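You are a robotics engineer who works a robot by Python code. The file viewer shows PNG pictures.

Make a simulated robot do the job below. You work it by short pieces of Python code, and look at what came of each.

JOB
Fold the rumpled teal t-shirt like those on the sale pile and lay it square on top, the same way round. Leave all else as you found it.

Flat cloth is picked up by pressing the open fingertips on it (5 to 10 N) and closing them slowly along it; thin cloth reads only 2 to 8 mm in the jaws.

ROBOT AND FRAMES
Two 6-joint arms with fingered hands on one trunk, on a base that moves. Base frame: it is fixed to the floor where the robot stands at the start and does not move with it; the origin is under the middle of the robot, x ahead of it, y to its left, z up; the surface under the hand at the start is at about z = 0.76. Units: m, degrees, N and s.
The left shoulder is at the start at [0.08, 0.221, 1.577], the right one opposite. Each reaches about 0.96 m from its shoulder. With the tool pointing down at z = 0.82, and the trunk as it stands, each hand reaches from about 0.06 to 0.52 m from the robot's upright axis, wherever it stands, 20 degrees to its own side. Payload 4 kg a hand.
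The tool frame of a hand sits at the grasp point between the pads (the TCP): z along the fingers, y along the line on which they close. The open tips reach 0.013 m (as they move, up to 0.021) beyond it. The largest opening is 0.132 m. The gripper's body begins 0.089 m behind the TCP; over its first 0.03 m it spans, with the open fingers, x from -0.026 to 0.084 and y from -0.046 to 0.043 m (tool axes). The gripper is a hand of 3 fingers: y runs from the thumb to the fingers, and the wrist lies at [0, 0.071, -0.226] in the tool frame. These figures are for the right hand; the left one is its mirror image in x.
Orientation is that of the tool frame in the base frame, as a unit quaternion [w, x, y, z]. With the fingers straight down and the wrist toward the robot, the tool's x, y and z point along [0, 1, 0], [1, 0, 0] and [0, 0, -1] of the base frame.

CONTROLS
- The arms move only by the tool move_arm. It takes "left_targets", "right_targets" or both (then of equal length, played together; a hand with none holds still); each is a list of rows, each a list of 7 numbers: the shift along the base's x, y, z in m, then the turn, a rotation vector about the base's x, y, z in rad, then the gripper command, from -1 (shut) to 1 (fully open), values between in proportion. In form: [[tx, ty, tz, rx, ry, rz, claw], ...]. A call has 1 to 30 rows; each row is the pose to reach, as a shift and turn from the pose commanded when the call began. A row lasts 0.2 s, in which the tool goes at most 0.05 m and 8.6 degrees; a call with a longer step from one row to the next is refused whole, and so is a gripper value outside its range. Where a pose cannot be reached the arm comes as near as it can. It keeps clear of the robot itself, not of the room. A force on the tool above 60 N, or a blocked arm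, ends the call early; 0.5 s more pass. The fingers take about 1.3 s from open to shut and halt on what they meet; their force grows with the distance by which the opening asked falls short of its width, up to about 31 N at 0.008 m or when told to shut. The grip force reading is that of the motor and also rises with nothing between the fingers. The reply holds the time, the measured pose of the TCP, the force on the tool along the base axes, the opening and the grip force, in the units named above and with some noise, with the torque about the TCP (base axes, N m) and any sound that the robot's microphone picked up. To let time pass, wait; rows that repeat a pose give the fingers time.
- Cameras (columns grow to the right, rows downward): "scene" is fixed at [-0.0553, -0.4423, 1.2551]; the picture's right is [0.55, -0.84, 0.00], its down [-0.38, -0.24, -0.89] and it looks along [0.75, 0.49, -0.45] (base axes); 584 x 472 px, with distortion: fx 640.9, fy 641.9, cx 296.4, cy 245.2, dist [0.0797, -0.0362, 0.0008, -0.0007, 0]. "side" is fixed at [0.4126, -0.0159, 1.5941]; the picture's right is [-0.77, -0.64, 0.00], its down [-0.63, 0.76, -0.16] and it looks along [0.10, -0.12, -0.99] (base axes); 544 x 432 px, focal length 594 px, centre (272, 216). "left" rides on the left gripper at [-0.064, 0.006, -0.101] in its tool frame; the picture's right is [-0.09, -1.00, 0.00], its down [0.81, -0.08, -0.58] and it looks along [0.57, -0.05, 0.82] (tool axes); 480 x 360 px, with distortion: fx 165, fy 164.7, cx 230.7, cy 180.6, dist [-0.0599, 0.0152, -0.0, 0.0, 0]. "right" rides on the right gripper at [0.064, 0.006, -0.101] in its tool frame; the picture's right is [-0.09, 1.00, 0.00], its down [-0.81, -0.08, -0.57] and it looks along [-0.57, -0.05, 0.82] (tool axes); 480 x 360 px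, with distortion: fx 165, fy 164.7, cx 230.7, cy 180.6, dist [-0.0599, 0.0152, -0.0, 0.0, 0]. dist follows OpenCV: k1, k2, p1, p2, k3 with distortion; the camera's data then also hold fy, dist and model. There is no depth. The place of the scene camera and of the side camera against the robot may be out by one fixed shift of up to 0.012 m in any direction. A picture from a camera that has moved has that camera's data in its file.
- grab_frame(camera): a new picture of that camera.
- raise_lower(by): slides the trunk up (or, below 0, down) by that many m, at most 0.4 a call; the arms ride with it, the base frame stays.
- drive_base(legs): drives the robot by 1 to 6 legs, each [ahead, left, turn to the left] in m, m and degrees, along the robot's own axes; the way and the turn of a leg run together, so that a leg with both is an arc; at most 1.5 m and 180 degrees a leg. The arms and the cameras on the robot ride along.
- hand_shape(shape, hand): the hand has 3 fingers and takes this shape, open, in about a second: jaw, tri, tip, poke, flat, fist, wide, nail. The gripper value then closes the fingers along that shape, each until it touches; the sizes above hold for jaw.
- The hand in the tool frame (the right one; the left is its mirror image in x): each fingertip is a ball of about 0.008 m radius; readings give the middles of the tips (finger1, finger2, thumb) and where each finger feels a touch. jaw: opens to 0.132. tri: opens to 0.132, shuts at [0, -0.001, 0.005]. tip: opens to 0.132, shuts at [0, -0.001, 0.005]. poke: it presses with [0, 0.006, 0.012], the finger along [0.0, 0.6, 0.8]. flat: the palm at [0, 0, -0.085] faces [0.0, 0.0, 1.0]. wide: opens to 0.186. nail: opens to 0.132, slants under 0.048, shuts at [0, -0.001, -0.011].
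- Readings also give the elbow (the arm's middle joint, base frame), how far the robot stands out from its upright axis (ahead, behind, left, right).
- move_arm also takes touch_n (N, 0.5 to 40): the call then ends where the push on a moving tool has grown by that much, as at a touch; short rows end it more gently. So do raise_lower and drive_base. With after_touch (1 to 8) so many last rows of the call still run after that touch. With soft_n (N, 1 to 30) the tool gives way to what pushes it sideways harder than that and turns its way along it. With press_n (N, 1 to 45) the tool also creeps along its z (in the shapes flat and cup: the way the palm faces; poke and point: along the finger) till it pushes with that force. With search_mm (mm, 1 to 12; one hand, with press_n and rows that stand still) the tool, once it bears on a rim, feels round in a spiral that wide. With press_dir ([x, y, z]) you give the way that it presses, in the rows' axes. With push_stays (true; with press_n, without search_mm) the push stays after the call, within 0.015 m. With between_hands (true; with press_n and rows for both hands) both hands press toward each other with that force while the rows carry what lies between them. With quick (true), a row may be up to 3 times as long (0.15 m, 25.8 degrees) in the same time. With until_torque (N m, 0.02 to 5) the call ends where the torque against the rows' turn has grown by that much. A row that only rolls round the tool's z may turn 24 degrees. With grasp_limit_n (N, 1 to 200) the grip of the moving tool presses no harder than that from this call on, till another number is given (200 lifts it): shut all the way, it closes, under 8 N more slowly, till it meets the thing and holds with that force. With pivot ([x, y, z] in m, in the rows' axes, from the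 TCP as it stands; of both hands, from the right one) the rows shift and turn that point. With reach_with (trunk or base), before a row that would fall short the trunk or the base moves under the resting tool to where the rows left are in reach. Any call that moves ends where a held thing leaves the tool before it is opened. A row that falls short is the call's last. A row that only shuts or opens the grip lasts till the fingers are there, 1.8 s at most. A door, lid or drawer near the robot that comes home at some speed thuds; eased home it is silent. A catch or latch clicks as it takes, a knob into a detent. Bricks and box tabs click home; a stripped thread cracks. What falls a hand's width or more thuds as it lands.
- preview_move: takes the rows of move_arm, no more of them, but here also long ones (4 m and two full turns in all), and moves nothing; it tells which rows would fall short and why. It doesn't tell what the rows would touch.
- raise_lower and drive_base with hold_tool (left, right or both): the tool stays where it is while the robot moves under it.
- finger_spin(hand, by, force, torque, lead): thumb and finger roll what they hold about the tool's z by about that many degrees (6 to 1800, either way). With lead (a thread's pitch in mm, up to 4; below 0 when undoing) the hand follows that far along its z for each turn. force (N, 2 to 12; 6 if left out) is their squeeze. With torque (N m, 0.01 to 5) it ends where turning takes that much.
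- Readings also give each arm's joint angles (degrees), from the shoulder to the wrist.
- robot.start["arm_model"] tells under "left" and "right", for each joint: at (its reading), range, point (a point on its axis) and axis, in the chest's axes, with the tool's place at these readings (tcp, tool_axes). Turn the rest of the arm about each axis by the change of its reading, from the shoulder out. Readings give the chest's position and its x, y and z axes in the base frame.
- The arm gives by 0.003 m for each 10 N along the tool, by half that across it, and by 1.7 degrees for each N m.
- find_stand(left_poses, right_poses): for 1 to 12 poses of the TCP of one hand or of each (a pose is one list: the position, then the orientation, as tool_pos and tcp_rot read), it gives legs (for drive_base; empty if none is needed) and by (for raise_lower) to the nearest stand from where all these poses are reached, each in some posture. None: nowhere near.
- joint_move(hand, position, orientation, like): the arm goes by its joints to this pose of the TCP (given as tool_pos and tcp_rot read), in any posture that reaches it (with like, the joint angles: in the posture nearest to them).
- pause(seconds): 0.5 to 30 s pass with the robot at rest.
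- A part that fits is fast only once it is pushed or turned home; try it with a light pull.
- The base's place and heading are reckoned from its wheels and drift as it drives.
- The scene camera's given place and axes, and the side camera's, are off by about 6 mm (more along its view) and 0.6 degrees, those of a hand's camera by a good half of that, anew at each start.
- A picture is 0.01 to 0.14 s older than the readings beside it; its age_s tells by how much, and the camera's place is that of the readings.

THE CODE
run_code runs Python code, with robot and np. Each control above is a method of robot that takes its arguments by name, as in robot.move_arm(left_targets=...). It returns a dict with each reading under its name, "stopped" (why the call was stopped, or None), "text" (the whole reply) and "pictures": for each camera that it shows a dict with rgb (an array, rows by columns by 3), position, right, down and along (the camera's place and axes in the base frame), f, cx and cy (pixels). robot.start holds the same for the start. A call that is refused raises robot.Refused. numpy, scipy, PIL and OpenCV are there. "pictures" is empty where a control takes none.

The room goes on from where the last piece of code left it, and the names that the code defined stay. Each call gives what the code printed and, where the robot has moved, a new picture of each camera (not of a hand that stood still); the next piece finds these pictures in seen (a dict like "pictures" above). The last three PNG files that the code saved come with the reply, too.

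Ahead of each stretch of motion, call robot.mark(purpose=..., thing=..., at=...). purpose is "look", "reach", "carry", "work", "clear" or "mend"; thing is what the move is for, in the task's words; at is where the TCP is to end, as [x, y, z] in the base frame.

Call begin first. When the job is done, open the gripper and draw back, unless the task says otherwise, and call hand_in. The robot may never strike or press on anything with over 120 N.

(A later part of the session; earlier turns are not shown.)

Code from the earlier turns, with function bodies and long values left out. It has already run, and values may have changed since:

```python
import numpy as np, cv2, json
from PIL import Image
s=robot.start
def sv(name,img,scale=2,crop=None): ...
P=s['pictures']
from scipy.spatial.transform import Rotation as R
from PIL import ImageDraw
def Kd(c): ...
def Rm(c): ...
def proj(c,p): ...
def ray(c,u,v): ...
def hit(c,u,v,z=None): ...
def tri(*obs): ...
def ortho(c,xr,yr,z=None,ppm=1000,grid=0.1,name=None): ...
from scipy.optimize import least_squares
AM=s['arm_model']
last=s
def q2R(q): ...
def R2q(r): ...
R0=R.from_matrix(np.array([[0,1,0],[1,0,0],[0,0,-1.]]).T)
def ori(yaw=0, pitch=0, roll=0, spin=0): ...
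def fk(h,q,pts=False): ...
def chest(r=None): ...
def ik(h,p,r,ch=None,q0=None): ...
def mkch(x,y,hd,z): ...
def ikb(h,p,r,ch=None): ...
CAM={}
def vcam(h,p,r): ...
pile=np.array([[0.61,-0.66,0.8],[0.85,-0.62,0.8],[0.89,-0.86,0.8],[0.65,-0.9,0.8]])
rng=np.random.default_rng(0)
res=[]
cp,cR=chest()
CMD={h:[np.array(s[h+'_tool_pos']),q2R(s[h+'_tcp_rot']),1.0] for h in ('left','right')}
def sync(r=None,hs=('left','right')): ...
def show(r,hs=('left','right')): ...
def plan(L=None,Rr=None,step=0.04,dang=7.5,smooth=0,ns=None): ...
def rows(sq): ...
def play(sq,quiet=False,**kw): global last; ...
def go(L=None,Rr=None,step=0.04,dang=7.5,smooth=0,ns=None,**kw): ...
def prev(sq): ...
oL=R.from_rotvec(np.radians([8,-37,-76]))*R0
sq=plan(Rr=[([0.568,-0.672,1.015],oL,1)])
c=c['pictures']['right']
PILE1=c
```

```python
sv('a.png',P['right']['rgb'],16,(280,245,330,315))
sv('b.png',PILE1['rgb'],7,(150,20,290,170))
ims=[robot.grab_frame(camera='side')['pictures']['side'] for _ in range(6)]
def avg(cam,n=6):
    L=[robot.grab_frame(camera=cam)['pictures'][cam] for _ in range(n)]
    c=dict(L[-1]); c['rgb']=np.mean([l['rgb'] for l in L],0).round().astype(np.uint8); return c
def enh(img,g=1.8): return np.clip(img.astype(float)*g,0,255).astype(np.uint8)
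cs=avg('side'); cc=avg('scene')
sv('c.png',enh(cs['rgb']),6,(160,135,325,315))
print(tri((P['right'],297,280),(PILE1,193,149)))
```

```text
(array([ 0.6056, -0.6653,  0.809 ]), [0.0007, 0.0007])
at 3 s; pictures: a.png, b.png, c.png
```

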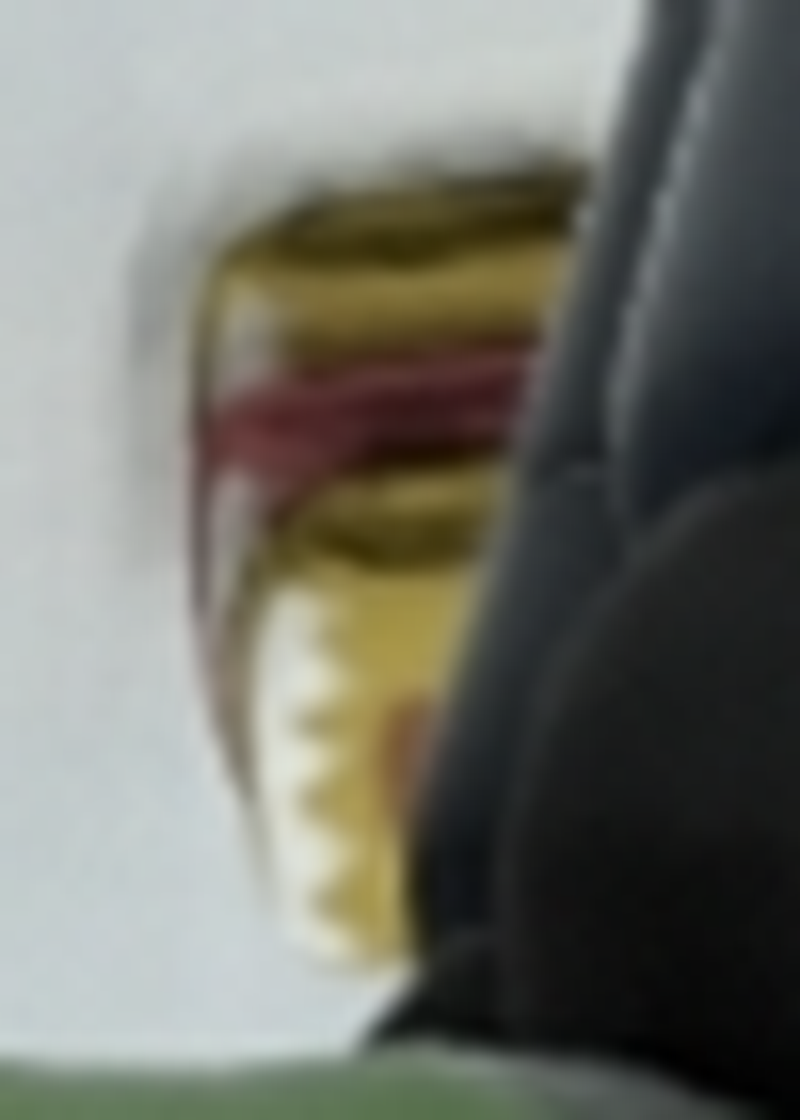

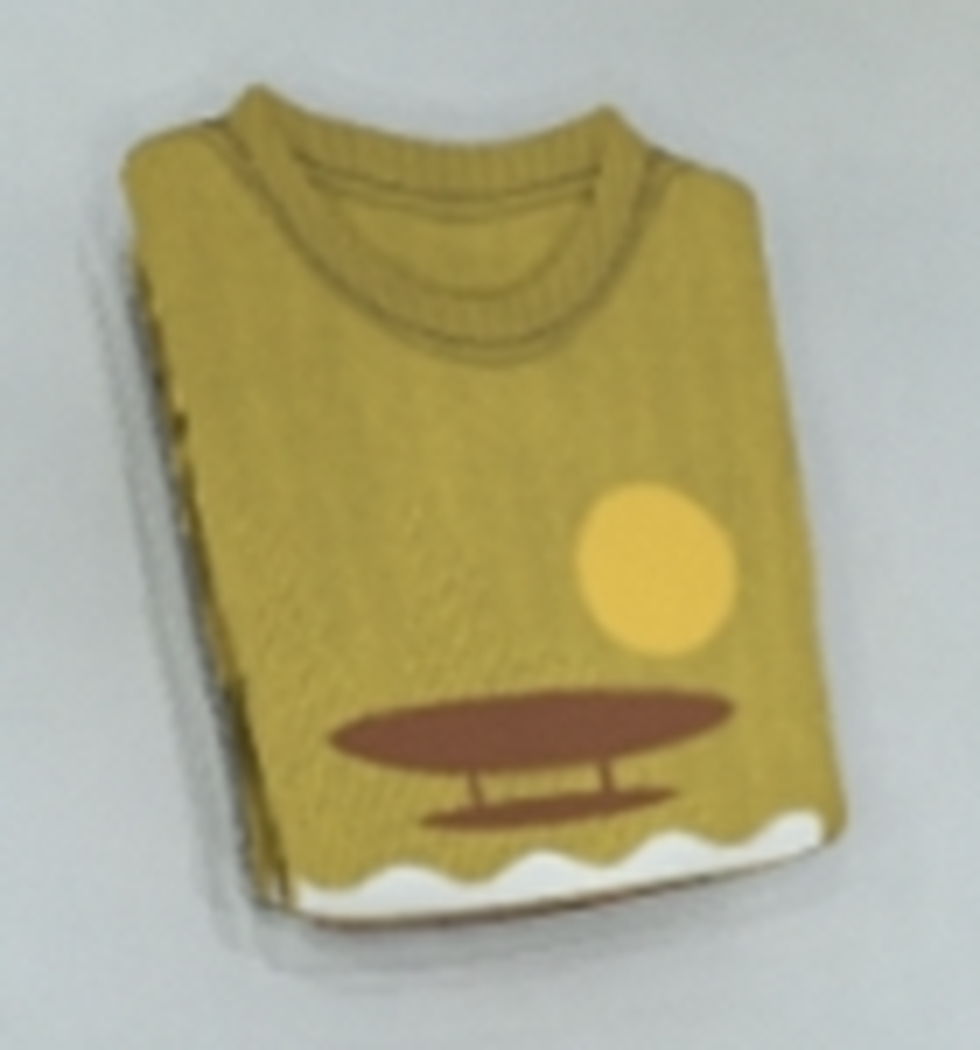

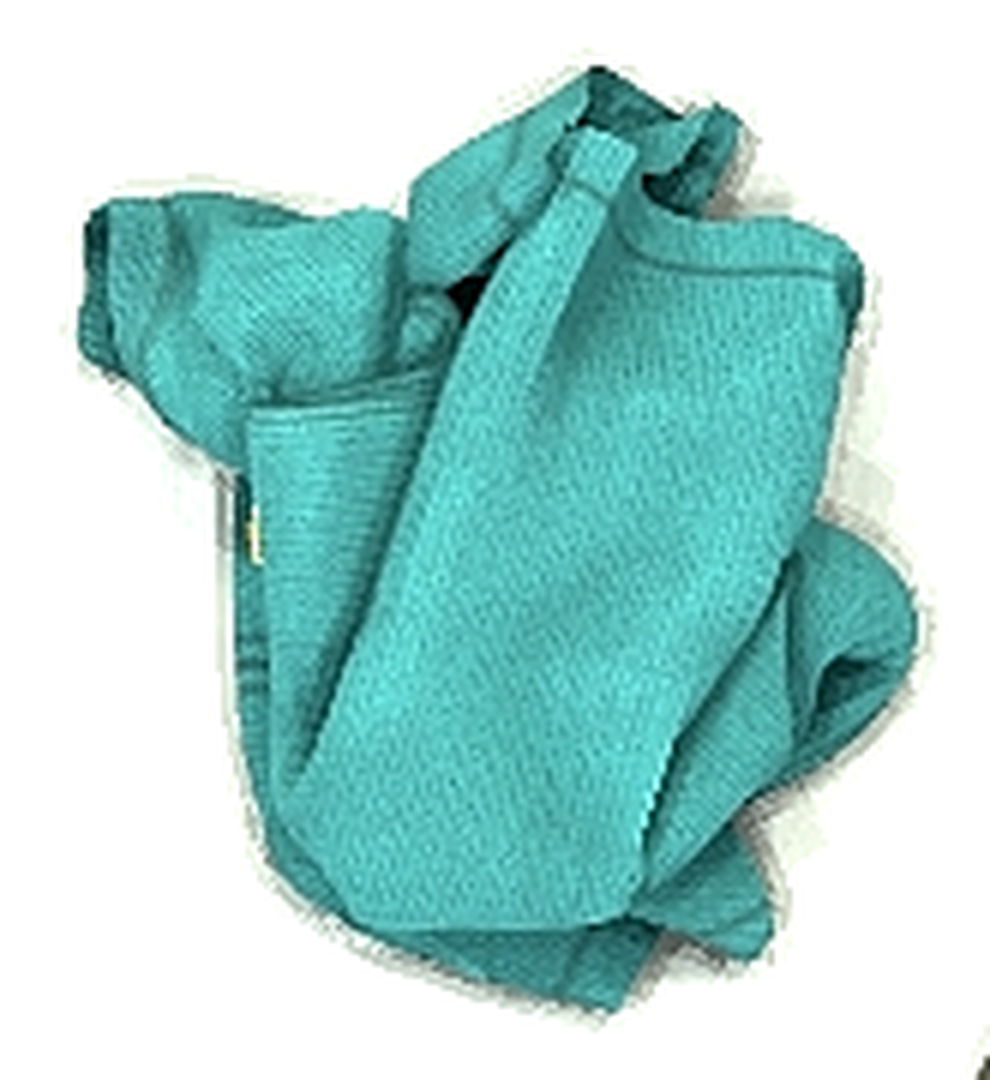

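```python
def gam(img,g=0.6): return (255*(img/255.)**g).astype(np.uint8)
def zoom(c,crop,scale,name,mode='teal',grid=20):
    im=c['rgb'][crop[1]:crop[3],crop[0]:crop[2]]
    if mode=='teal':
        im=np.clip((im.astype(float))*1.55,0,255).astype(np.uint8)
    I=Image.fromarray(im).resize((int(im.shape[1]*scale),int(im.shape[0]*scale)),Image.BICUBIC); D=ImageDraw.Draw(I)
    if grid:
        for u in range(-(-crop[0]//grid)*grid,crop[2],grid): x=(u-crop[0]+.5)*scale; D.line([x,0,x,8],fill=(255,0,0)); D.text((x+2,8),str(u),fill=(255,0,0))
        for v in range(-(-crop[1]//grid)*grid,crop[3],grid): y=(v-crop[1]+.5)*scale; D.line([0,y,8,y],fill=(255,0,0)); D.text((10,y-5),str(v),fill=(255,0,0))
    I.save(name)
zoom(cc,(215,270,415,405),7,'a.png')
zoom(cs,(165,140,295,230),10,'b.png')
zoom(cs,(190,215,320,310),10,'c.png')
print(tri((cs,263,302),(cc,226,364)))
print(tri((cs,286,293),(cc,237,380)))
print(tri((cs,201,203),(cc,322,280)))
print(tri((cs,177,169),(cc,358,294)))
print(tri((cs,265,159),(cc,383,319)))
print(tri((cs,259,146),(cc,374,304)))
```

```text
(array([ 0.431 , -0.0186,  0.7716]), [0.004, 0.004])
(array([ 0.4145, -0.0483,  0.771 ]), [0.0041, 0.0041])
(array([ 0.574 , -0.0667,  0.8352]), [0.0056, 0.0056])
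(array([ 0.6419, -0.0856,  0.7856]), [0.0062, 0.0062])
(array([ 0.5494, -0.1676,  0.8239]), [0.006, 0.006])
(array([ 0.5567, -0.1629,  0.8427]), [0.0052, 0.0052])
at 3 s; pictures: a.png, b.png, c.png
```

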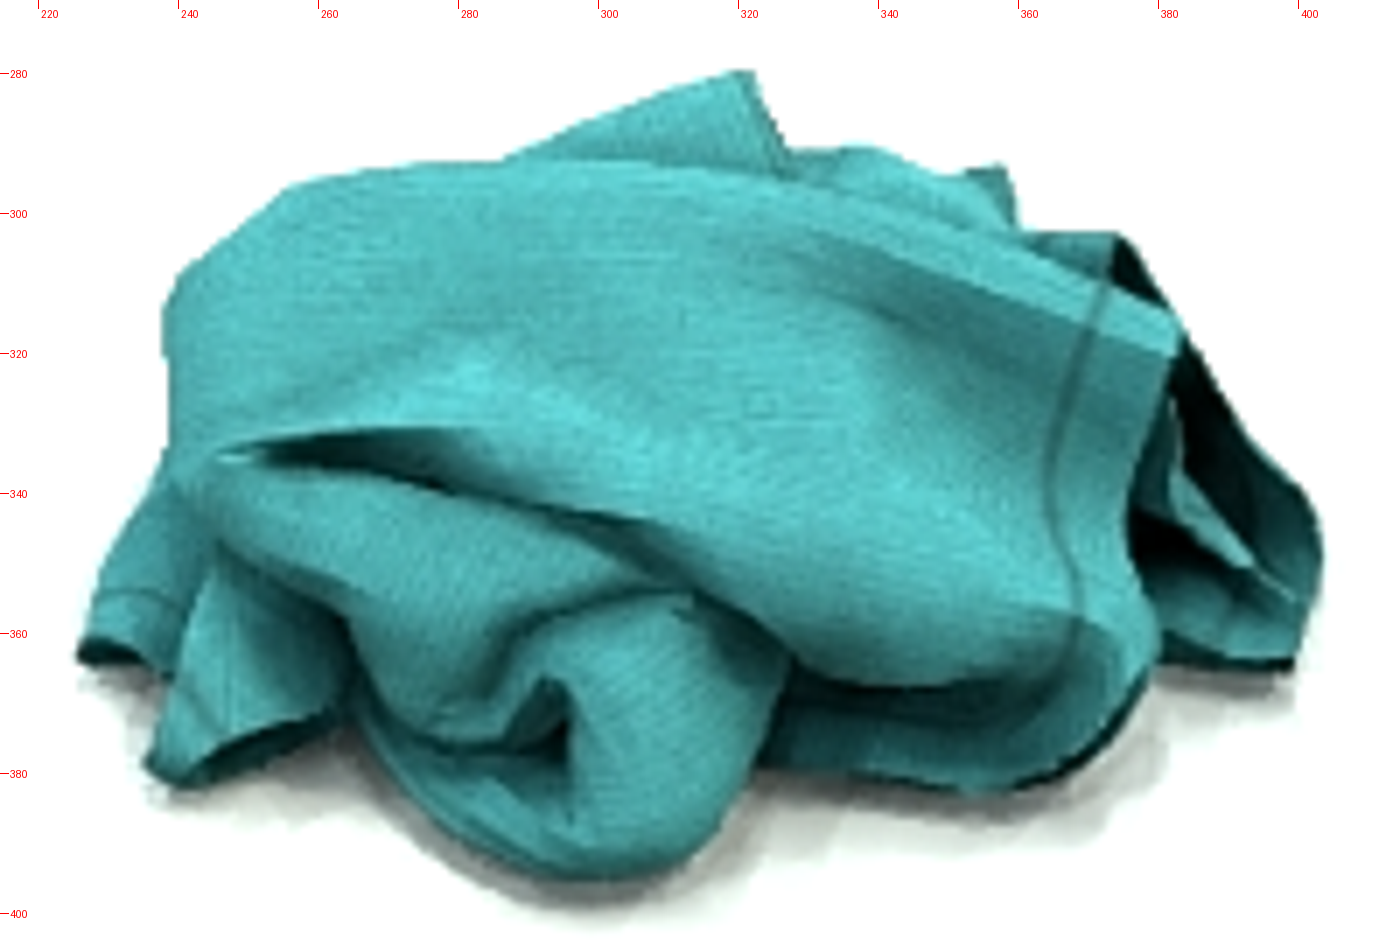

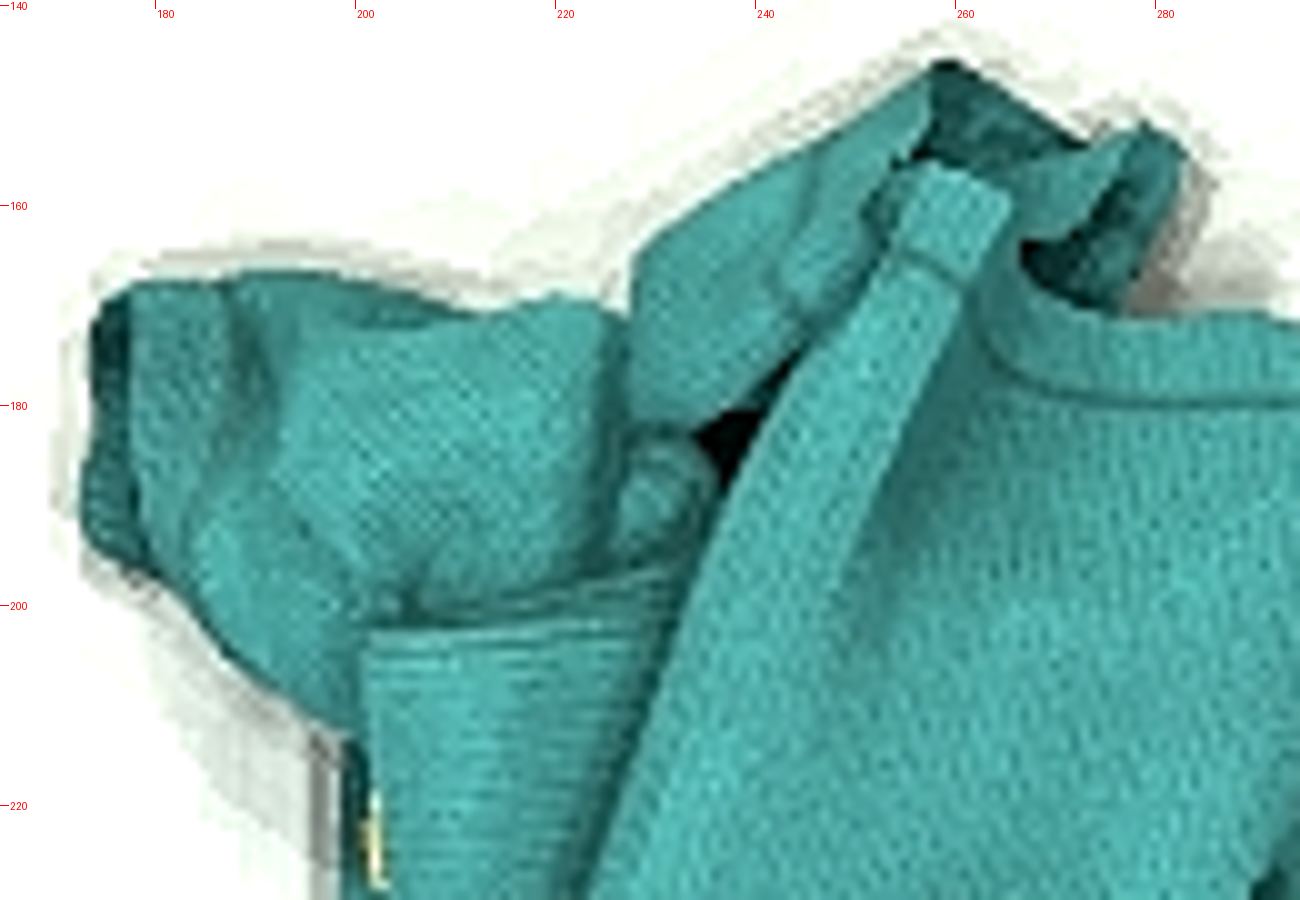

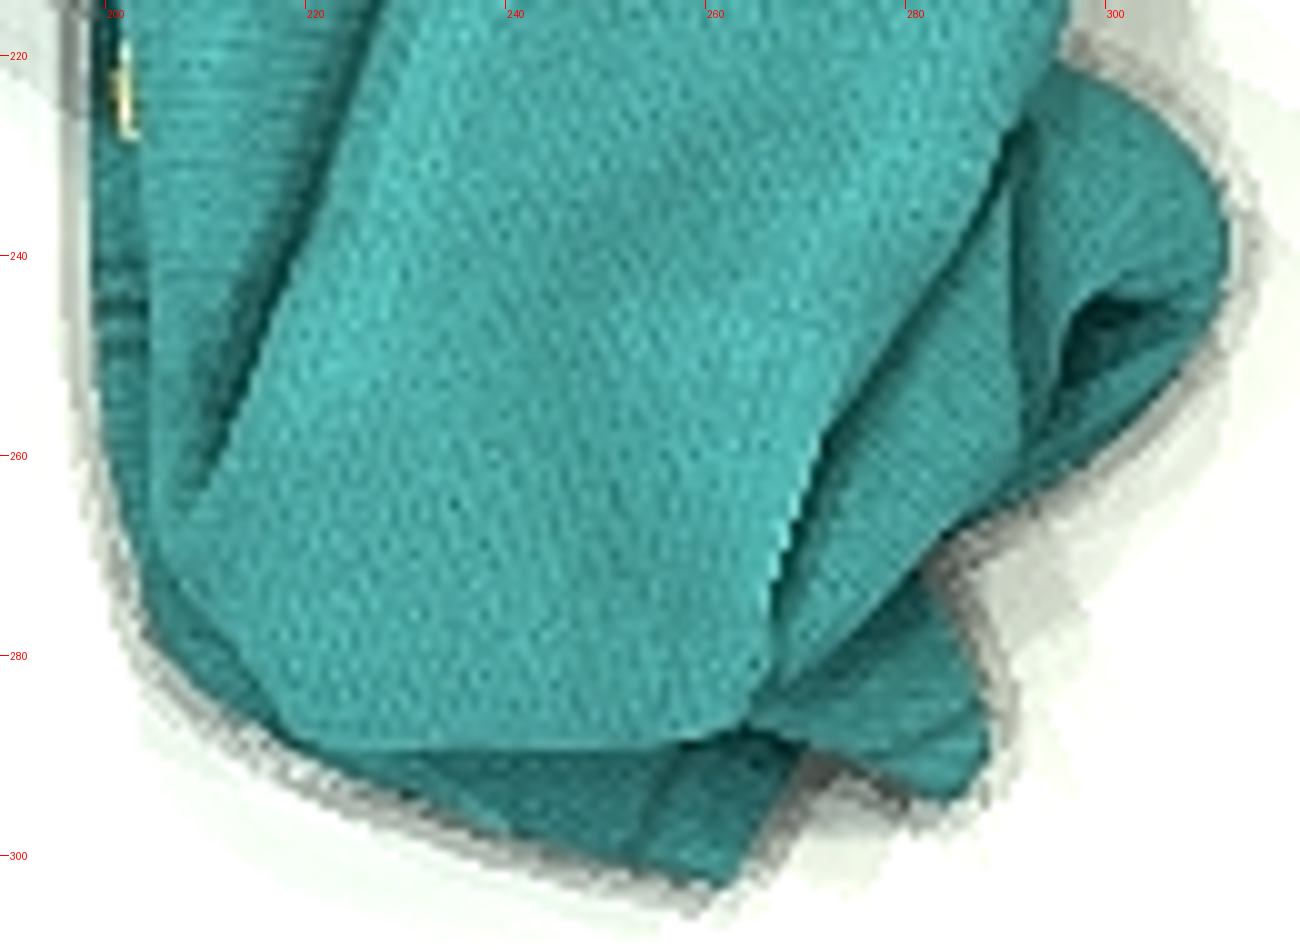

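```python
def tips(r,h): return np.array(r[h+'_tool_pos'])+q2R(r[h+'_tcp_rot']).apply(np.array(r[h+'_fingertips']))
def tipsheet(c,r,name,hs=('left','right'),w=22,sc=8):
    tiles=[]
    for h in hs:
        T=tips(r,h); uv=proj(c,T)
        for k in (0,2):
            u,v=uv[k]; u0,v0=int(round(u))-w,int(round(v))-w
            I=Image.fromarray(c['rgb']).crop((u0,v0,u0+2*w,v0+2*w)).resize((2*w*sc,2*w*sc),Image.BICUBIC); D=ImageDraw.Draw(I)
            for (a,b),t in zip(uv,T):
                rad=0.008*c['f']/np.linalg.norm(t-c['position'])*sc
                x,y=(a-u0+.5)*sc,(b-v0+.5)*sc; D.ellipse([x-rad,y-rad,x+rad,y+rad],outline=(255,0,0))
            D.text((3,3),'%s %d (%.1f,%.1f)'%(h,k,u,v),fill=(255,255,0)); tiles.append(np.array(I))
    im=np.hstack(tiles); Image.fromarray(im).save(name); return im
a=tipsheet(P['side'],s,'a.png'); b=tipsheet(P['scene'],s,'a.png')
Image.fromarray(np.vstack([a,b])).save('a.png')
```

```text
at 3 s; pictures: a.png
```

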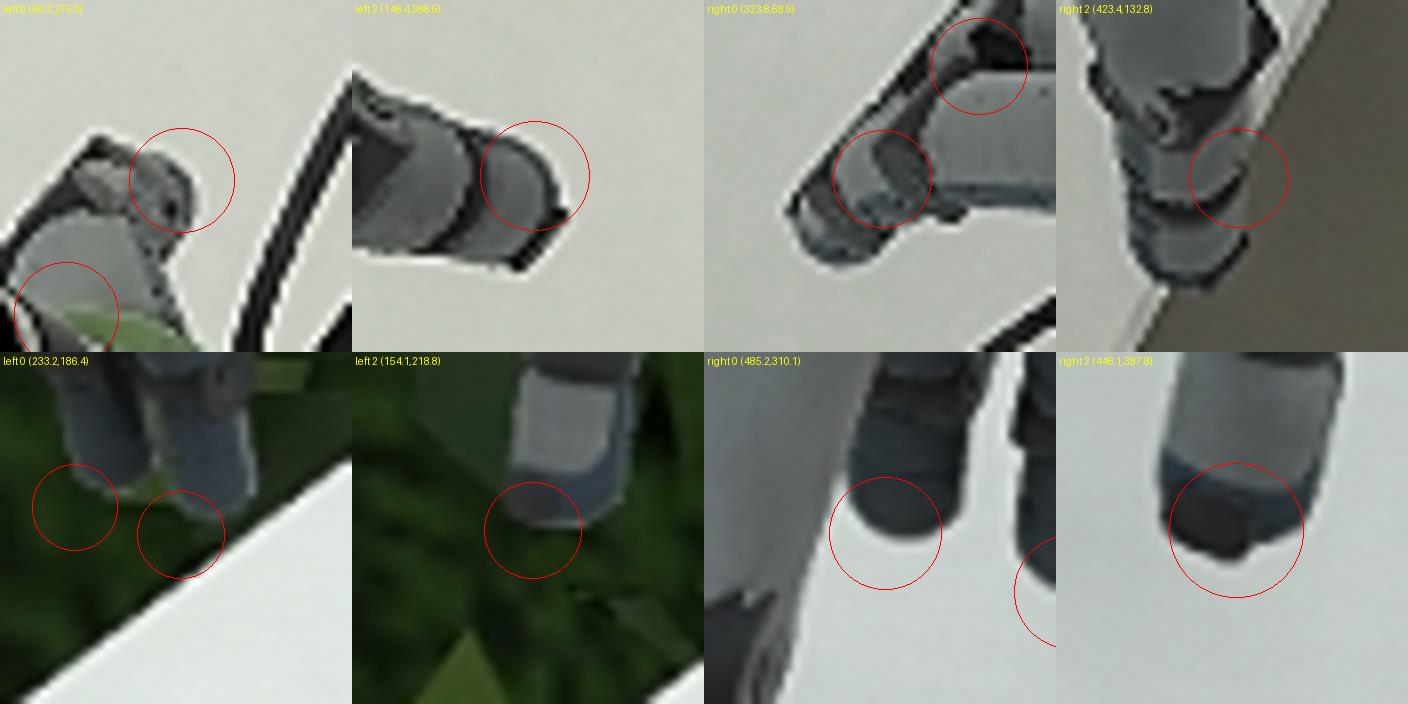

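```python
RAW={k:{a:b for a,b in P[k].items() if a!='rgb'} for k in ('side','scene')}
OBS={'side':[],'scene':[]}
def addobs(cam,r,h,k,du,dv,base=None):
    T=tips(r,h)[k]; uv=proj(base or RAW[cam],T)[0]; OBS[cam].append((T,uv+[du,dv]))
for h,k,d1,d2 in (('left',0,(-5.2,2.5),(3.6,-7)),('left',2,(-4,3.2),(4,-6.5)),('right',0,(-5.5,5.2),(2.9,-6.4)),('right',2,(-7.1,7.5),(-0.5,-5.4))):
    addobs('side',s,h,k,*d1); addobs('scene',s,h,k,*d2)
def adj(c,x):
    c=dict(c); c['position']=np.array(c['position'])+x[:3]; M=R.from_rotvec(x[3:6]).apply(Rm(c)); c['right'],c['down'],c['along']=M; return c
PAIRS=[((263,302),(226,364)),((286,293),(237,380)),((201,203),(322,280)),((177,169),(358,294)),((265,159),(383,319)),((259,146),(374,304))]
XC={'side':np.zeros(6),'scene':np.zeros(6)}
def calib():
    def f(x):
        a,b=adj(RAW['side'],x[:6]),adj(RAW['scene'],x[6:]); e=[]
        for c,k in ((a,'side'),(b,'scene')):
            for T,uv in OBS[k]: e+=list((proj(c,T)[0]-uv)/1.0)
        for p,q in PAIRS:
            r1,r2=ray(a,*p),ray(b,*q); n=np.cross(r1,r2); e.append(np.dot(a['position']-b['position'],n)/np.linalg.norm(n)/0.002)
        e+=list(x/np.tile([.01,.01,.01,.01,.01,.01],2)); return np.array(e)
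    o=least_squares(f,np.zeros(12),diff_step=None,x_scale=0.01); XC['side'],XC['scene']=o.x[:6],o.x[6:]; print(o.x.round(4),o.fun[:-12].round(1))
calib()
def fix(c,k): 
    d=adj(RAW[k],XC[k]); d['rgb']=c['rgb']; return d
def cam(k,n=4): 
    c=avg(k,n); return fix(c,k) if k in RAW else c
cs=fix(cs,'side'); cc=fix(cc,'scene')
for p,q in PAIRS: print(tri((cs,*p),(cc,*q)))
print(tri((cs,312,236),(cc,300,393)))
ortho(cs,(0.33,0.72),(-0.28,0.1),z=0.775,ppm=2500,grid=0.05,name='a.png')
print(hit(cc,15,355),hit(cc,266,170),hit(cc,584,221),hit(cs,495,0),hit(cs,258,432))
```

```text
[ 0.0041 -0.0001  0.005  -0.0097  0.0095  0.0024  0.0014 -0.0053  0.0017
 -0.0051  0.0092  0.011 ] [ 0.3  0.3 -1.2 -0.4  0.5 -0.4  0.8 -2.5 -0.2  0.7 -0.7 -0.1 -1.7  1.1
  0.1 -0.5 -0.6 -0.7 -1.1 -1.2 -1.4  9.9]
(array([ 0.4251, -0.0241,  0.7673]), [0.0006, 0.0006])
(array([ 0.4085, -0.0542,  0.7674]), [0.0007, 0.0007])
(array([ 0.5701, -0.0708,  0.83  ]), [0.0011, 0.0011])
(array([ 0.6379, -0.0897,  0.7802]), [0.0012, 0.0012])
(array([ 0.5453, -0.1727,  0.8205]), [0.0014, 0.0014])
(array([ 0.5527, -0.1679,  0.8395]), [0.0099, 0.0099])
(array([ 0.4283, -0.1352,  0.7726]), [0.0035, 0.0035])
[0.30306401 0.21505879 0.76      ] [1.01028962 0.34127917 0.76      ] [ 1.11406365 -0.29121037  0.76      ] [ 0.44492799 -0.60077528  0.76      ] [0.31843315 0.11419557 0.76      ]
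at 3 s; pictures: a.png
```

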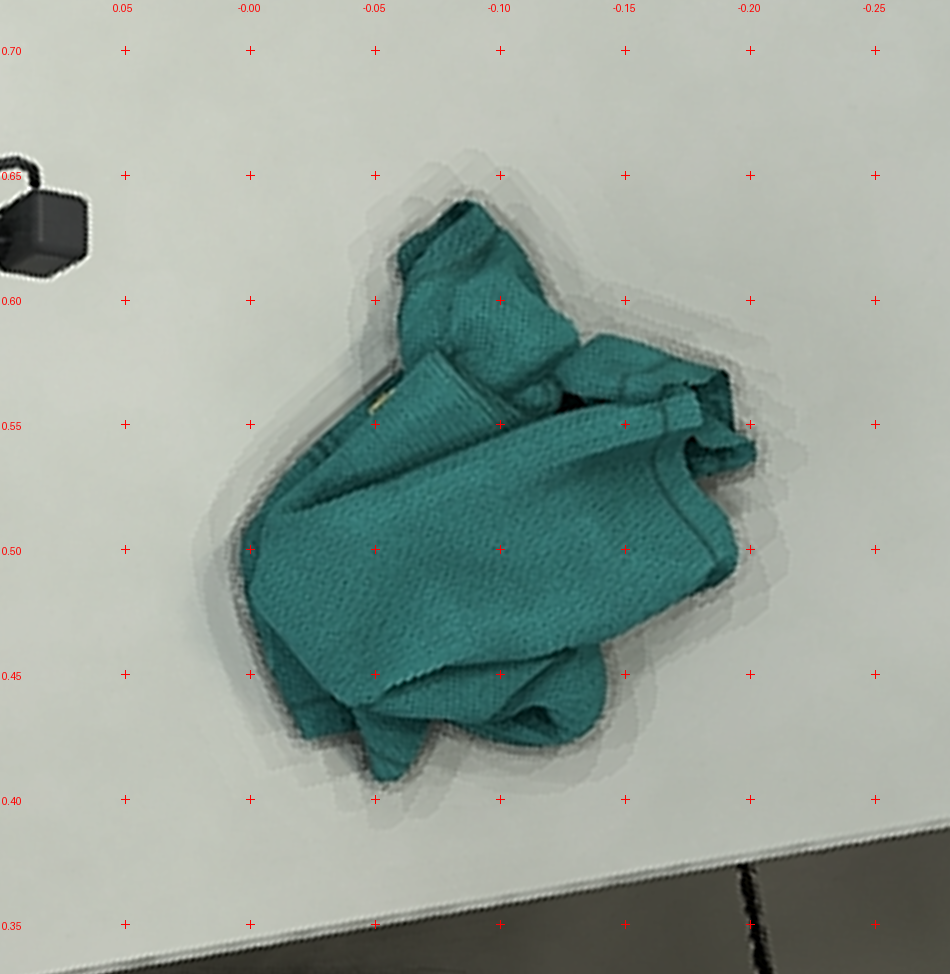

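```python
PAIRS=PAIRS[:5]; calib(); cs=fix(cs,'side'); cc=fix(cc,'scene')
for p,q in PAIRS: print(tri((cs,*p),(cc,*q)))
for zc in (1.578,1.45,1.40,1.35):
    ch=mkch(0.004,0,0,zc); print(zc)
    print(' Lg',ikb('left',[0.42,-0.042,0.77],ori(spin=70),ch),'Rg',ikb('right',[0.615,-0.088,0.77],ori(spin=-90),ch),ikb('right',[0.615,-0.088,0.77],ori(pitch=15,spin=-90),ch))
    for pt in (0,30,60,80):
        print('  up',pt,ikb('left',[0.5,0.12,1.2],ori(pitch=pt,spin=90),ch),ikb('right',[0.5,-0.3,1.2],ori(pitch=pt,spin=-90),ch))
```

```text
[ 0.0022 -0.0022  0.0074 -0.0079  0.0067  0.0038  0.0035 -0.0056  0.0006
 -0.0031  0.0107  0.0125] [ 0.8  0.7 -1.3 -0.2  0.3  0.9  0.3 -1.3  0.2  0.4 -0.5 -0.3 -0.6  0.6
  0.9 -0.6  0.1  0.  -0.2 -0.  -0.2]
(array([ 0.4251, -0.0243,  0.7675]), [0.0001, 0.0001])
(array([ 0.4085, -0.0544,  0.7677]), [0.0, 0.0])
(array([ 0.5704, -0.0708,  0.8297]), [0.0002, 0.0002])
(array([ 0.6385, -0.0894,  0.7796]), [0.0, 0.0])
(array([ 0.5455, -0.1728,  0.8203]), [0.0002, 0.0002])
1.578
 Lg (array([-28.,  22.,   0.,  27.,  51., -55.,  66.]), 0.0) Rg (array([  -8.,   35.,    0.,   12., -125.,   46., -122.]), 59.0) (array([  -9.,   32.,    0.,   12., -115.,   39., -137.]), 36.6)
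  up 0 (array([  -4.,   14.,    0.,  116.,   46., -115.,  121.]), 11.4) (array([  20.,   11.,    0.,  117.,   49., -115.,  103.]), 60.3)
  up 30 (array([ -6.,  -2.,   0., 133.,  37., -95., 100.]), 0.0) (array([  26.,    3.,    0.,  127.,   54., -112.,   82.]), 0.0)
  up 60 (array([ -8., -22.,   0., 134.,  40., -57.,  70.]), 0.0) (array([ 34., -14.,   0., 129.,  65., -89.,  47.]), 0.0)
  up 80 (array([ -9., -28.,   0., 126.,  64., -35.,  32.]), 0.0) (array([ 37., -20.,   0., 121.,  80., -79.,  19.]), 0.0)
1.45
 Lg (array([-28.,   7.,   0.,  75.,  41., -78.,  91.]), 0.0) Rg (array([ -7.,  33.,   0.,  36.,  43., -70.,  81.]), 0.0) (array([ -7.,  19.,   0.,  57.,  43., -63.,  76.]), 0.0)
  up 0 (array([  -1.,   22.,    0.,  126.,   58., -115.,  137.]), 58.5) (array([  25.,   20.,    0.,  125.,   68., -115.,  123.]), 100.5)
  up 30 (array([  -6.,   15.,    0.,  141.,   42., -115.,  117.]), 0.3) (array([  27.,   12.,    0.,  137.,   62., -115.,  100.]), 31.3)
  up 60 (array([  -7.,   -8.,    0.,  147., -144.,   79.,  -94.]), 11.8) (array([  34.,   -2.,    0.,  142.,   66., -100.,   71.]), 0.0)
  up 80 (array([ -9., -23.,   0., 145.,  43., -50.,  61.]), 0.0) (array([ 37., -14.,   0., 138.,  77., -84.,  42.]), 0.0)
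1.4
 Lg (array([-28.,   5.,   0.,  85.,  40., -85.,  97.]), 0.0) Rg (array([ -7.,  27.,   0.,  54.,  41., -79.,  89.]), 0.0) (array([ -7.,  16.,   0.,  69.,  41., -70.,  83.]), 0.0)
  up 0 (array([   2.,   28.,    0.,  126.,   65., -115.,  144.]), 72.1) (array([  28.,   27.,    0.,  124.,   79., -115.,  133.]), 108.9)
  up 30 (array([  -4.,   19.,    0.,  143.,   45., -115.,  121.]), 20.8) (array([  29.,   18.,    0.,  139.,   69., -115.,  109.]), 44.2)
  up 60 (array([  -5.,    4.,    0.,  147., -142.,   91.,  -87.]), 32.5) (array([  34.,    5.,    0.,  146.,   69., -104.,   81.]), 0.0)
  up 80 (array([  -8.,  -18.,    0.,  147., -138.,   54., -116.]), 17.2) (array([ 37.,  -9.,   0., 144.,  76., -87.,  53.]), 0.0)
1.35
 Lg (array([-28.,   5.,   0.,  94.,  40., -91., 102.]), 0.0) Rg (array([ -7.,  26.,   0.,  65.,  40., -86.,  96.]), 0.0) (array([ -7.,  15.,   0.,  79.,  39., -77.,  89.]), 0.0)
  up 0 (array([   4.,   35.,    0.,  125.,   74., -115.,  153.]), 81.4) (array([  30.,   35.,    0.,  123.,   89., -115.,  143.]), 111.9)
  up 30 (array([  -2.,   25.,    0.,  144.,   51., -115.,  127.]), 39.4) (array([  31.,   26.,    0.,  138.,   77., -115.,  118.]), 53.4)
  up 60 (array([  -5.,   19.,    0.,  147., -140.,  106.,  -76.]), 41.5) (array([  34.,   15.,    0.,  147.,   72., -108.,   92.]), 3.3)
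  up 80 (array([  -6.,  -11.,    0.,  147., -135.,   58., -115.]), 42.6) (array([ 38.,  -1.,   0., 147.,  77., -90.,  63.]), 3.8)
at 3 s; pictures: none, as the robot has not moved
```

```python
def G(w): return w/0.132*2-1
def trunk(by,**kw):
    global last
    r=robot.raise_lower(by=by,**kw); last=r; sync(r); show(r); print('chest',r['chest position']); return r
sq=plan(L=[([0.42,-0.042,0.985],ori(spin=70),G(0.08))],Rr=[([0.615,-0.088,0.985],ori(spin=-90),G(0.09))])
prev(sq)
robot.mark(purpose='reach',thing='teal t-shirt',at=[0.615,-0.088,0.775])
r=play(sq)
r=trunk(-0.125)
cl=cam('left'); cr=cam('right')
def marks(c,pts,name,scale=2.5,crop=None,gain=1.0):
    crop=crop or (0,0,c['rgb'].shape[1],c['rgb'].shape[0])
    im=np.clip(c['rgb'][crop[1]:crop[3],crop[0]:crop[2]]*float(gain),0,255).astype(np.uint8)
    I=Image.fromarray(im).resize((int(im.shape[1]*scale),int(im.shape[0]*scale)),Image.BICUBIC); D=ImageDraw.Draw(I)
    if len(pts):
      for i,(u,v) in enumerate(proj(c,pts)):
        x,y=(u-crop[0]+.5)*scale,(v-crop[1]+.5)*scale; D.ellipse([x-4,y-4,x+4,y+4],outline=(255,0,0)); D.text((x+5,y),str(i),fill=(255,0,0))
    I.save(name)
kp=[[0.4251,-0.0243,0.7675],[0.4085,-0.0544,0.7677],[0.5704,-0.0708,0.8297],[0.6385,-0.0894,0.7796],[0.5455,-0.1728,0.8203]]
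marks(cl,kp,'a.png',gain=1.3); marks(cr,kp,'b.png',gain=1.3)
```

```text
15 rows; every row is in reach
left fingertips at the last pose, as now bent (base frame): [[0.455, 0.024, 0.981], [0.432, 0.032, 0.981], [0.393, -0.112, 0.982]]
right fingertips at the last pose, as now bent (base frame): [[0.625, -0.161, 0.981], [0.601, -0.161, 0.981], [0.614, -0.012, 0.982]]
t 7.5 stopped: None
  left [0.418, -0.0402, 0.9857] F [-0.1, 0.3, 0.4] w 0.0804 gf 0.0 q [-28.6, 4.3, 0.0, 93.1, 39.3, -90.3, 101.2]
  right [0.614, -0.0875, 0.9833] F [0.2, -0.3, 0.1] w 0.0915 gf 0.0 q [-6.8, 24.9, 0.0, 64.4, 39.7, -84.9, 94.7]
   ["left joints allow a turn about the tool's z of: [40.0, -60.0]", "right joints allow a turn about the tool's z of: [70.0, -270.0]"]
t 9.6 stopped: None
  left [0.4171, -0.041, 0.8624] F [-0.3, 0.0, 0.7] w 0.0804 gf 0.0 q [-28.6, 4.3, 0.0, 93.2, 39.3, -90.4, 101.3]
  right [0.6136, -0.0869, 0.8594] F [0.8, -0.2, 0.0] w 0.0915 gf 0.2 q [-6.9, 24.9, 0.0, 64.5, 39.7, -84.9, 94.9]
chest [0.0043, -0.0009, 1.4535]
at 10 s; pictures: scene, right, left, side, a.png, b.png
```

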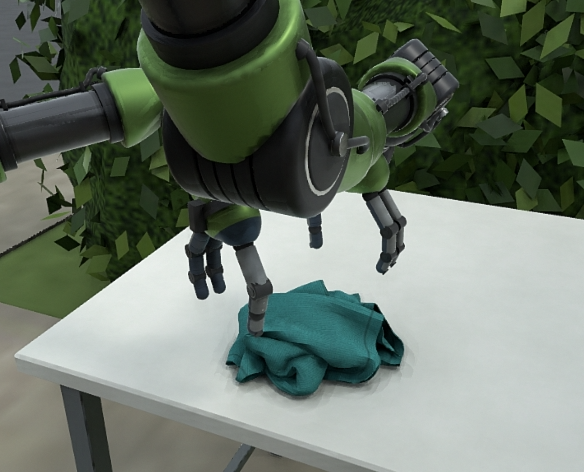

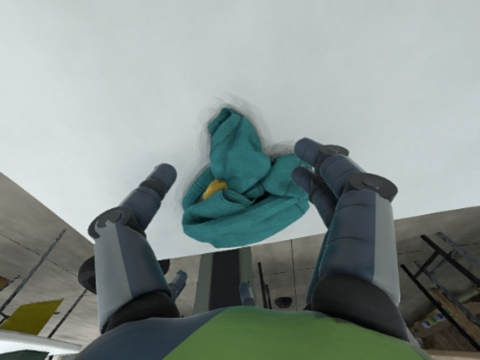

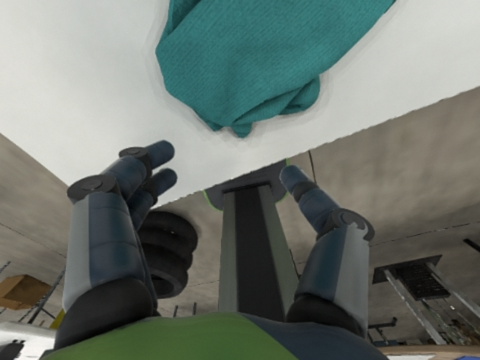

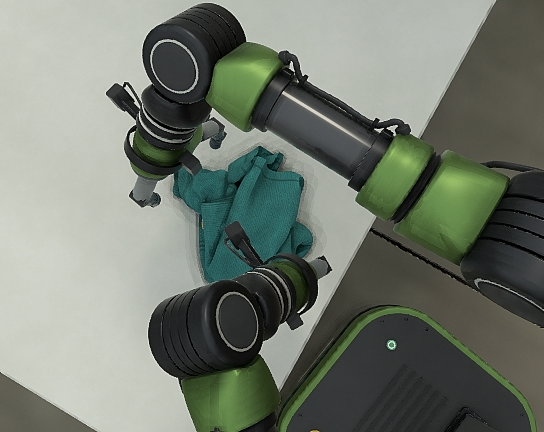

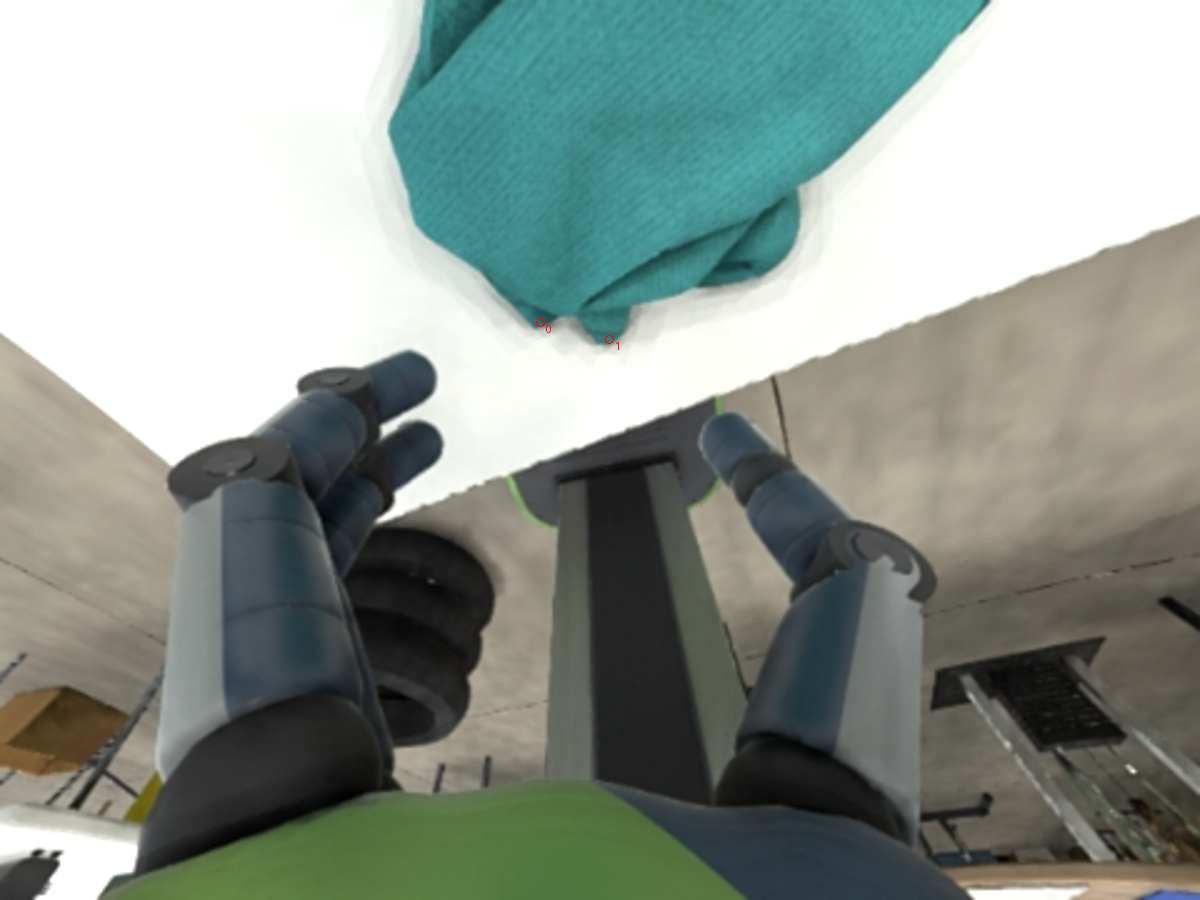

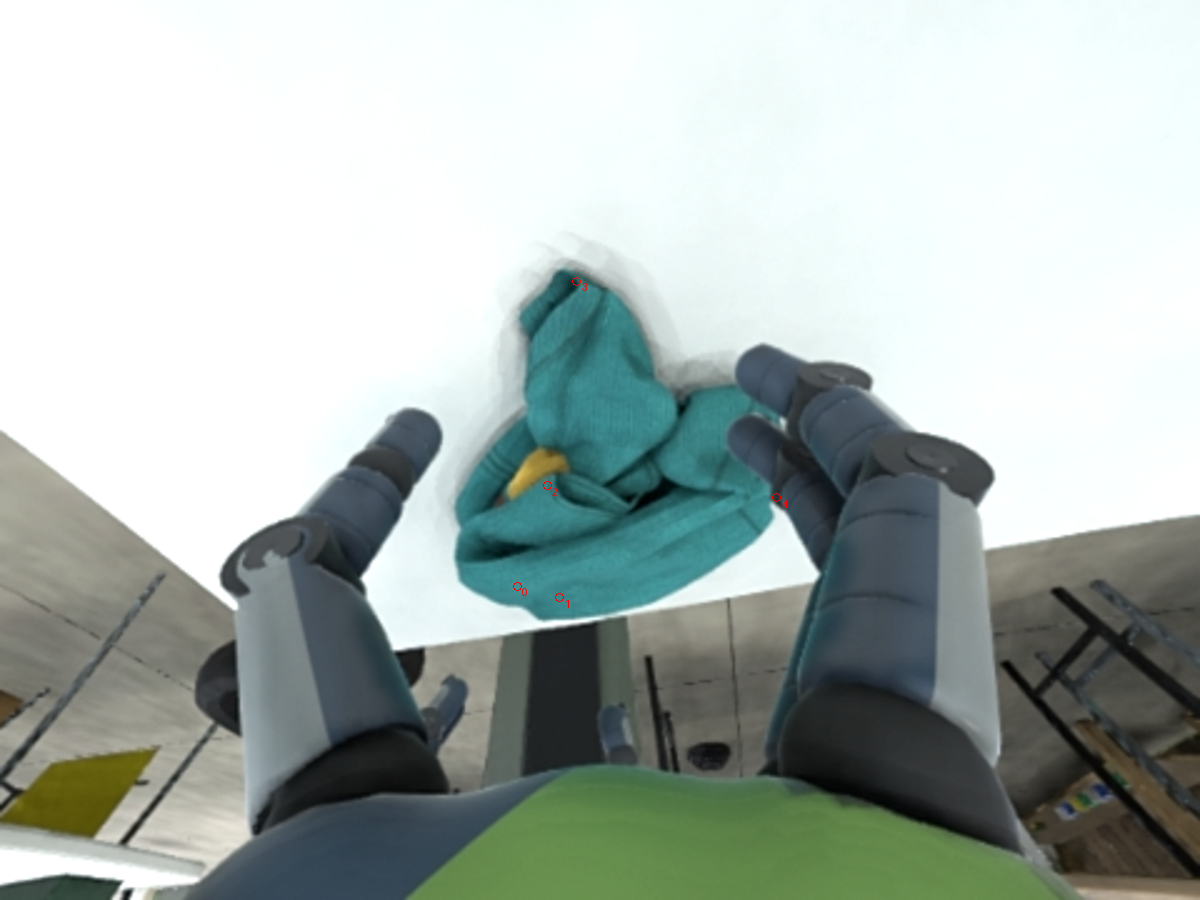

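```python
print(last['left_fingertips'],last['right_fingertips'])
robot.mark(purpose='reach',thing='teal t-shirt sleeves',at=[0.616,-0.087,0.779])
go(L=[([0.421,-0.042,0.795],ori(spin=70),G(0.075))],Rr=[([0.616,-0.087,0.795],ori(spin=-90),G(0.085))],step=0.025)
r=go(L=[([0.421,-0.042,0.772],None,None)],Rr=[([0.616,-0.087,0.772],None,None)],step=0.003,touch_n=3)
print(r['text'])
print(tips(r,'left'),tips(r,'right'))
```

```text
[[-0.0116, 0.0476, 0.0059], [0.0117, 0.0479, 0.0051], [0.0004, -0.0488, 0.004]] [[0.012, 0.0532, 0.006], [-0.0115, 0.0529, 0.0063], [0.0006, -0.0533, 0.0055]]
t 11.5 stopped: None
  left [0.4227, -0.0439, 0.7929] F [-0.1, -0.9, 0.1] w 0.0747 gf 0.0 q [-28.5, 5.7, 0.0, 80.0, 40.1, -80.8, 94.0]
  right [0.6157, -0.0879, 0.7952] F [1.4, 0.3, -0.3] w 0.0845 gf 0.1 q [-6.7, 28.9, 0.0, 46.9, 41.3, -74.8, 85.9]
   ["left joints allow a turn about the tool's z of: [70.0, -60.0]", "right joints allow a turn about the tool's z of: [70.0, -30.0]"]
  [left off by 0.0029]
  [right off by 0.0040]
t 13.7 stopped: stopped in row 8 (left hand): the force on the tool changed by as much as was asked; the commanded pose now lies on the row's line, as far along as the tool got
  left [0.4224, -0.0436, 0.7739] F [-0.6, 0.5, -0.7] w 0.0746 gf 0.0 q [-28.5, 6.3, 0.0, 76.2, 40.4, -78.3, 91.8]
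  right [0.6157, -0.0861, 0.7759] F [0.2, 0.4, 0.3] w 0.0846 gf 0.1 q [-6.8, 31.4, 0.0, 39.2, 42.4, -70.9, 82.3]
   ["left joints allow a turn about the tool's z of: [100.0, -60.0]", "right joints allow a turn about the tool's z of: [70.0, -20.0]", "stopped in row 8 (left hand): the force on the tool changed by as much as was asked; the commanded pose now lies on the row's line, as far along as the tool got"]
time: 13.7
left_tool_pos: [0.4224, -0.0436, 0.7739]
left_tcp_rot: [0.0, 0.17, 0.985, 0.0]
left_force: [-0.6, 0.5, -0.7]
left_moment: [-0.02, 0.0, 0.02]
left_grip_width: 0.0746
left_finger_force: 0.0
left_shape: jaw
left_fingertips: [[-0.0117, 0.0454, 0.0049], [0.0118, 0.0448, 0.0053], [0.0, -0.0461, 0.004]]
left_joint angles: [-28.5, 6.3, 0.0, 76.2, 40.4, -78.3, 91.8]
left_elbow: [0.1502, 0.1845, 1.0834]
right_tool_pos: [0.6157, -0.0861, 0.7759]
right_tcp_rot: [0.001, 1.0, -0.001, -0.002]
right_force: [0.2, 0.4, 0.3]
right_moment: [-0.02, 0.01, 0.0]
right_grip_width: 0.0846
right_finger_force: 0.1
right_shape: jaw
right_fingertips: [[0.0117, 0.0504, 0.0059], [-0.0126, 0.0504, 0.0059], [0.0001, -0.0507, 0.0043]]
right_joint angles: [-6.8, 31.4, 0.0, 39.2, 42.4, -70.9, 82.3]
right_elbow: [0.3064, -0.1937, 1.1523]
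left joints allow a turn about the tool's z of: [100.0, -60.0]
right joints allow a turn about the tool's z of: [70.0, -20.0]
trunk travel left (down, up): [-0.705, 0.135]
robot x, y, heading: [0.0049, 0.001, 0.3]
stands out: [0.706, 0.29, 0.318, 0.301]
chest position: [0.0036, 0.0002, 1.4523]
chest axes: [[1.0, 0.0, -0.0028], [0.0, 1.0, 0.0003], [0.0028, -0.0003, 1.0]]
stopped in row 8 (left hand): the force on the tool changed by as much as was asked; the commanded pose now lies on the row's line, as far along as the tool got
[[ 0.44864092 -0.00474818  0.769     ]
 [ 0.4262993   0.00256357  0.7686    ]
 [ 0.40694759 -0.08703309  0.7699    ]] [[ 0.62727567 -0.13653502  0.77005428]
 [ 0.60297592 -0.13648632  0.77015143]
 [ 0.61588399 -0.03540899  0.77149804]]
at 14 s; pictures: scene, right, left, side
```

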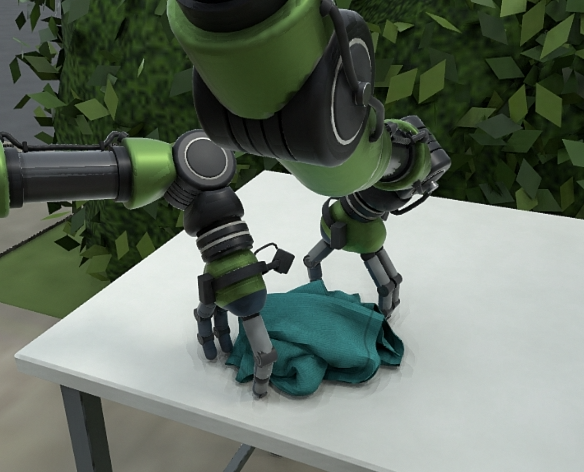

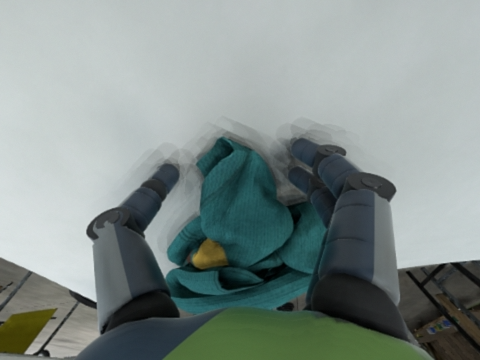

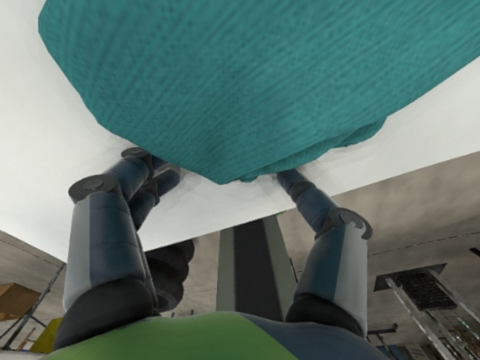

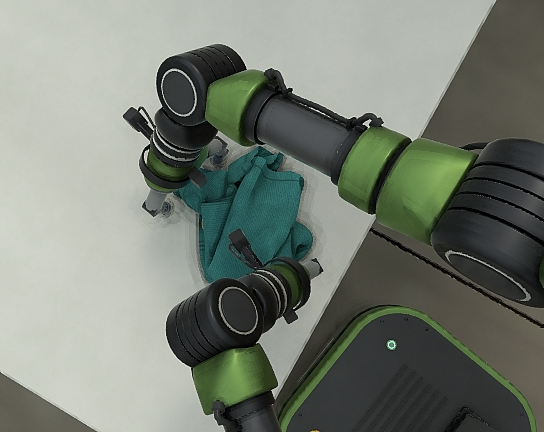

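```python
robot.mark(purpose='work',thing='teal t-shirt sleeves',at=[0.616,-0.087,0.774])
r=go(L=[(None,None,-1),(None,None,-1)],Rr=[(None,None,-1),(None,None,-1)],ns=[8,3],press_n=3)
print(r['left_fingertips'],r['right_fingertips'])
cl=cam('left'); cr=cam('right')
marks(cl,[],'a.png',gain=1.3); marks(cr,[],'b.png',gain=1.3)
```

```text
[left off by 0.0029]
  [right off by 0.0052]
t 21.2 stopped: None
  left [0.421, -0.0443, 0.7715] F [0.7, -0.5, 5.0] w 0.0064 gf 30.9 q [-28.5, 6.4, 0.0, 75.4, 40.5, -77.8, 91.3]
  right [0.6179, -0.0867, 0.7712] F [-0.2, -0.2, 2.2] w 0.015 gf 31.2 q [-6.8, 32.4, 0.0, 36.6, 42.6, -69.7, 81.3]
   ["left joints allow a turn about the tool's z of: [280.0, -60.0]", "right joints allow a turn about the tool's z of: [70.0, -10.0]"]
[[-0.0119, 0.0064, 0.0024], [0.0119, 0.0, 0.001], [-0.0008, -0.0027, -0.0011]] [[0.0123, 0.0089, 0.003], [-0.0116, 0.0104, 0.0032], [0.0002, -0.0079, -0.0005]]
at 21 s; pictures: scene, right, left, side, a.png, b.png
```

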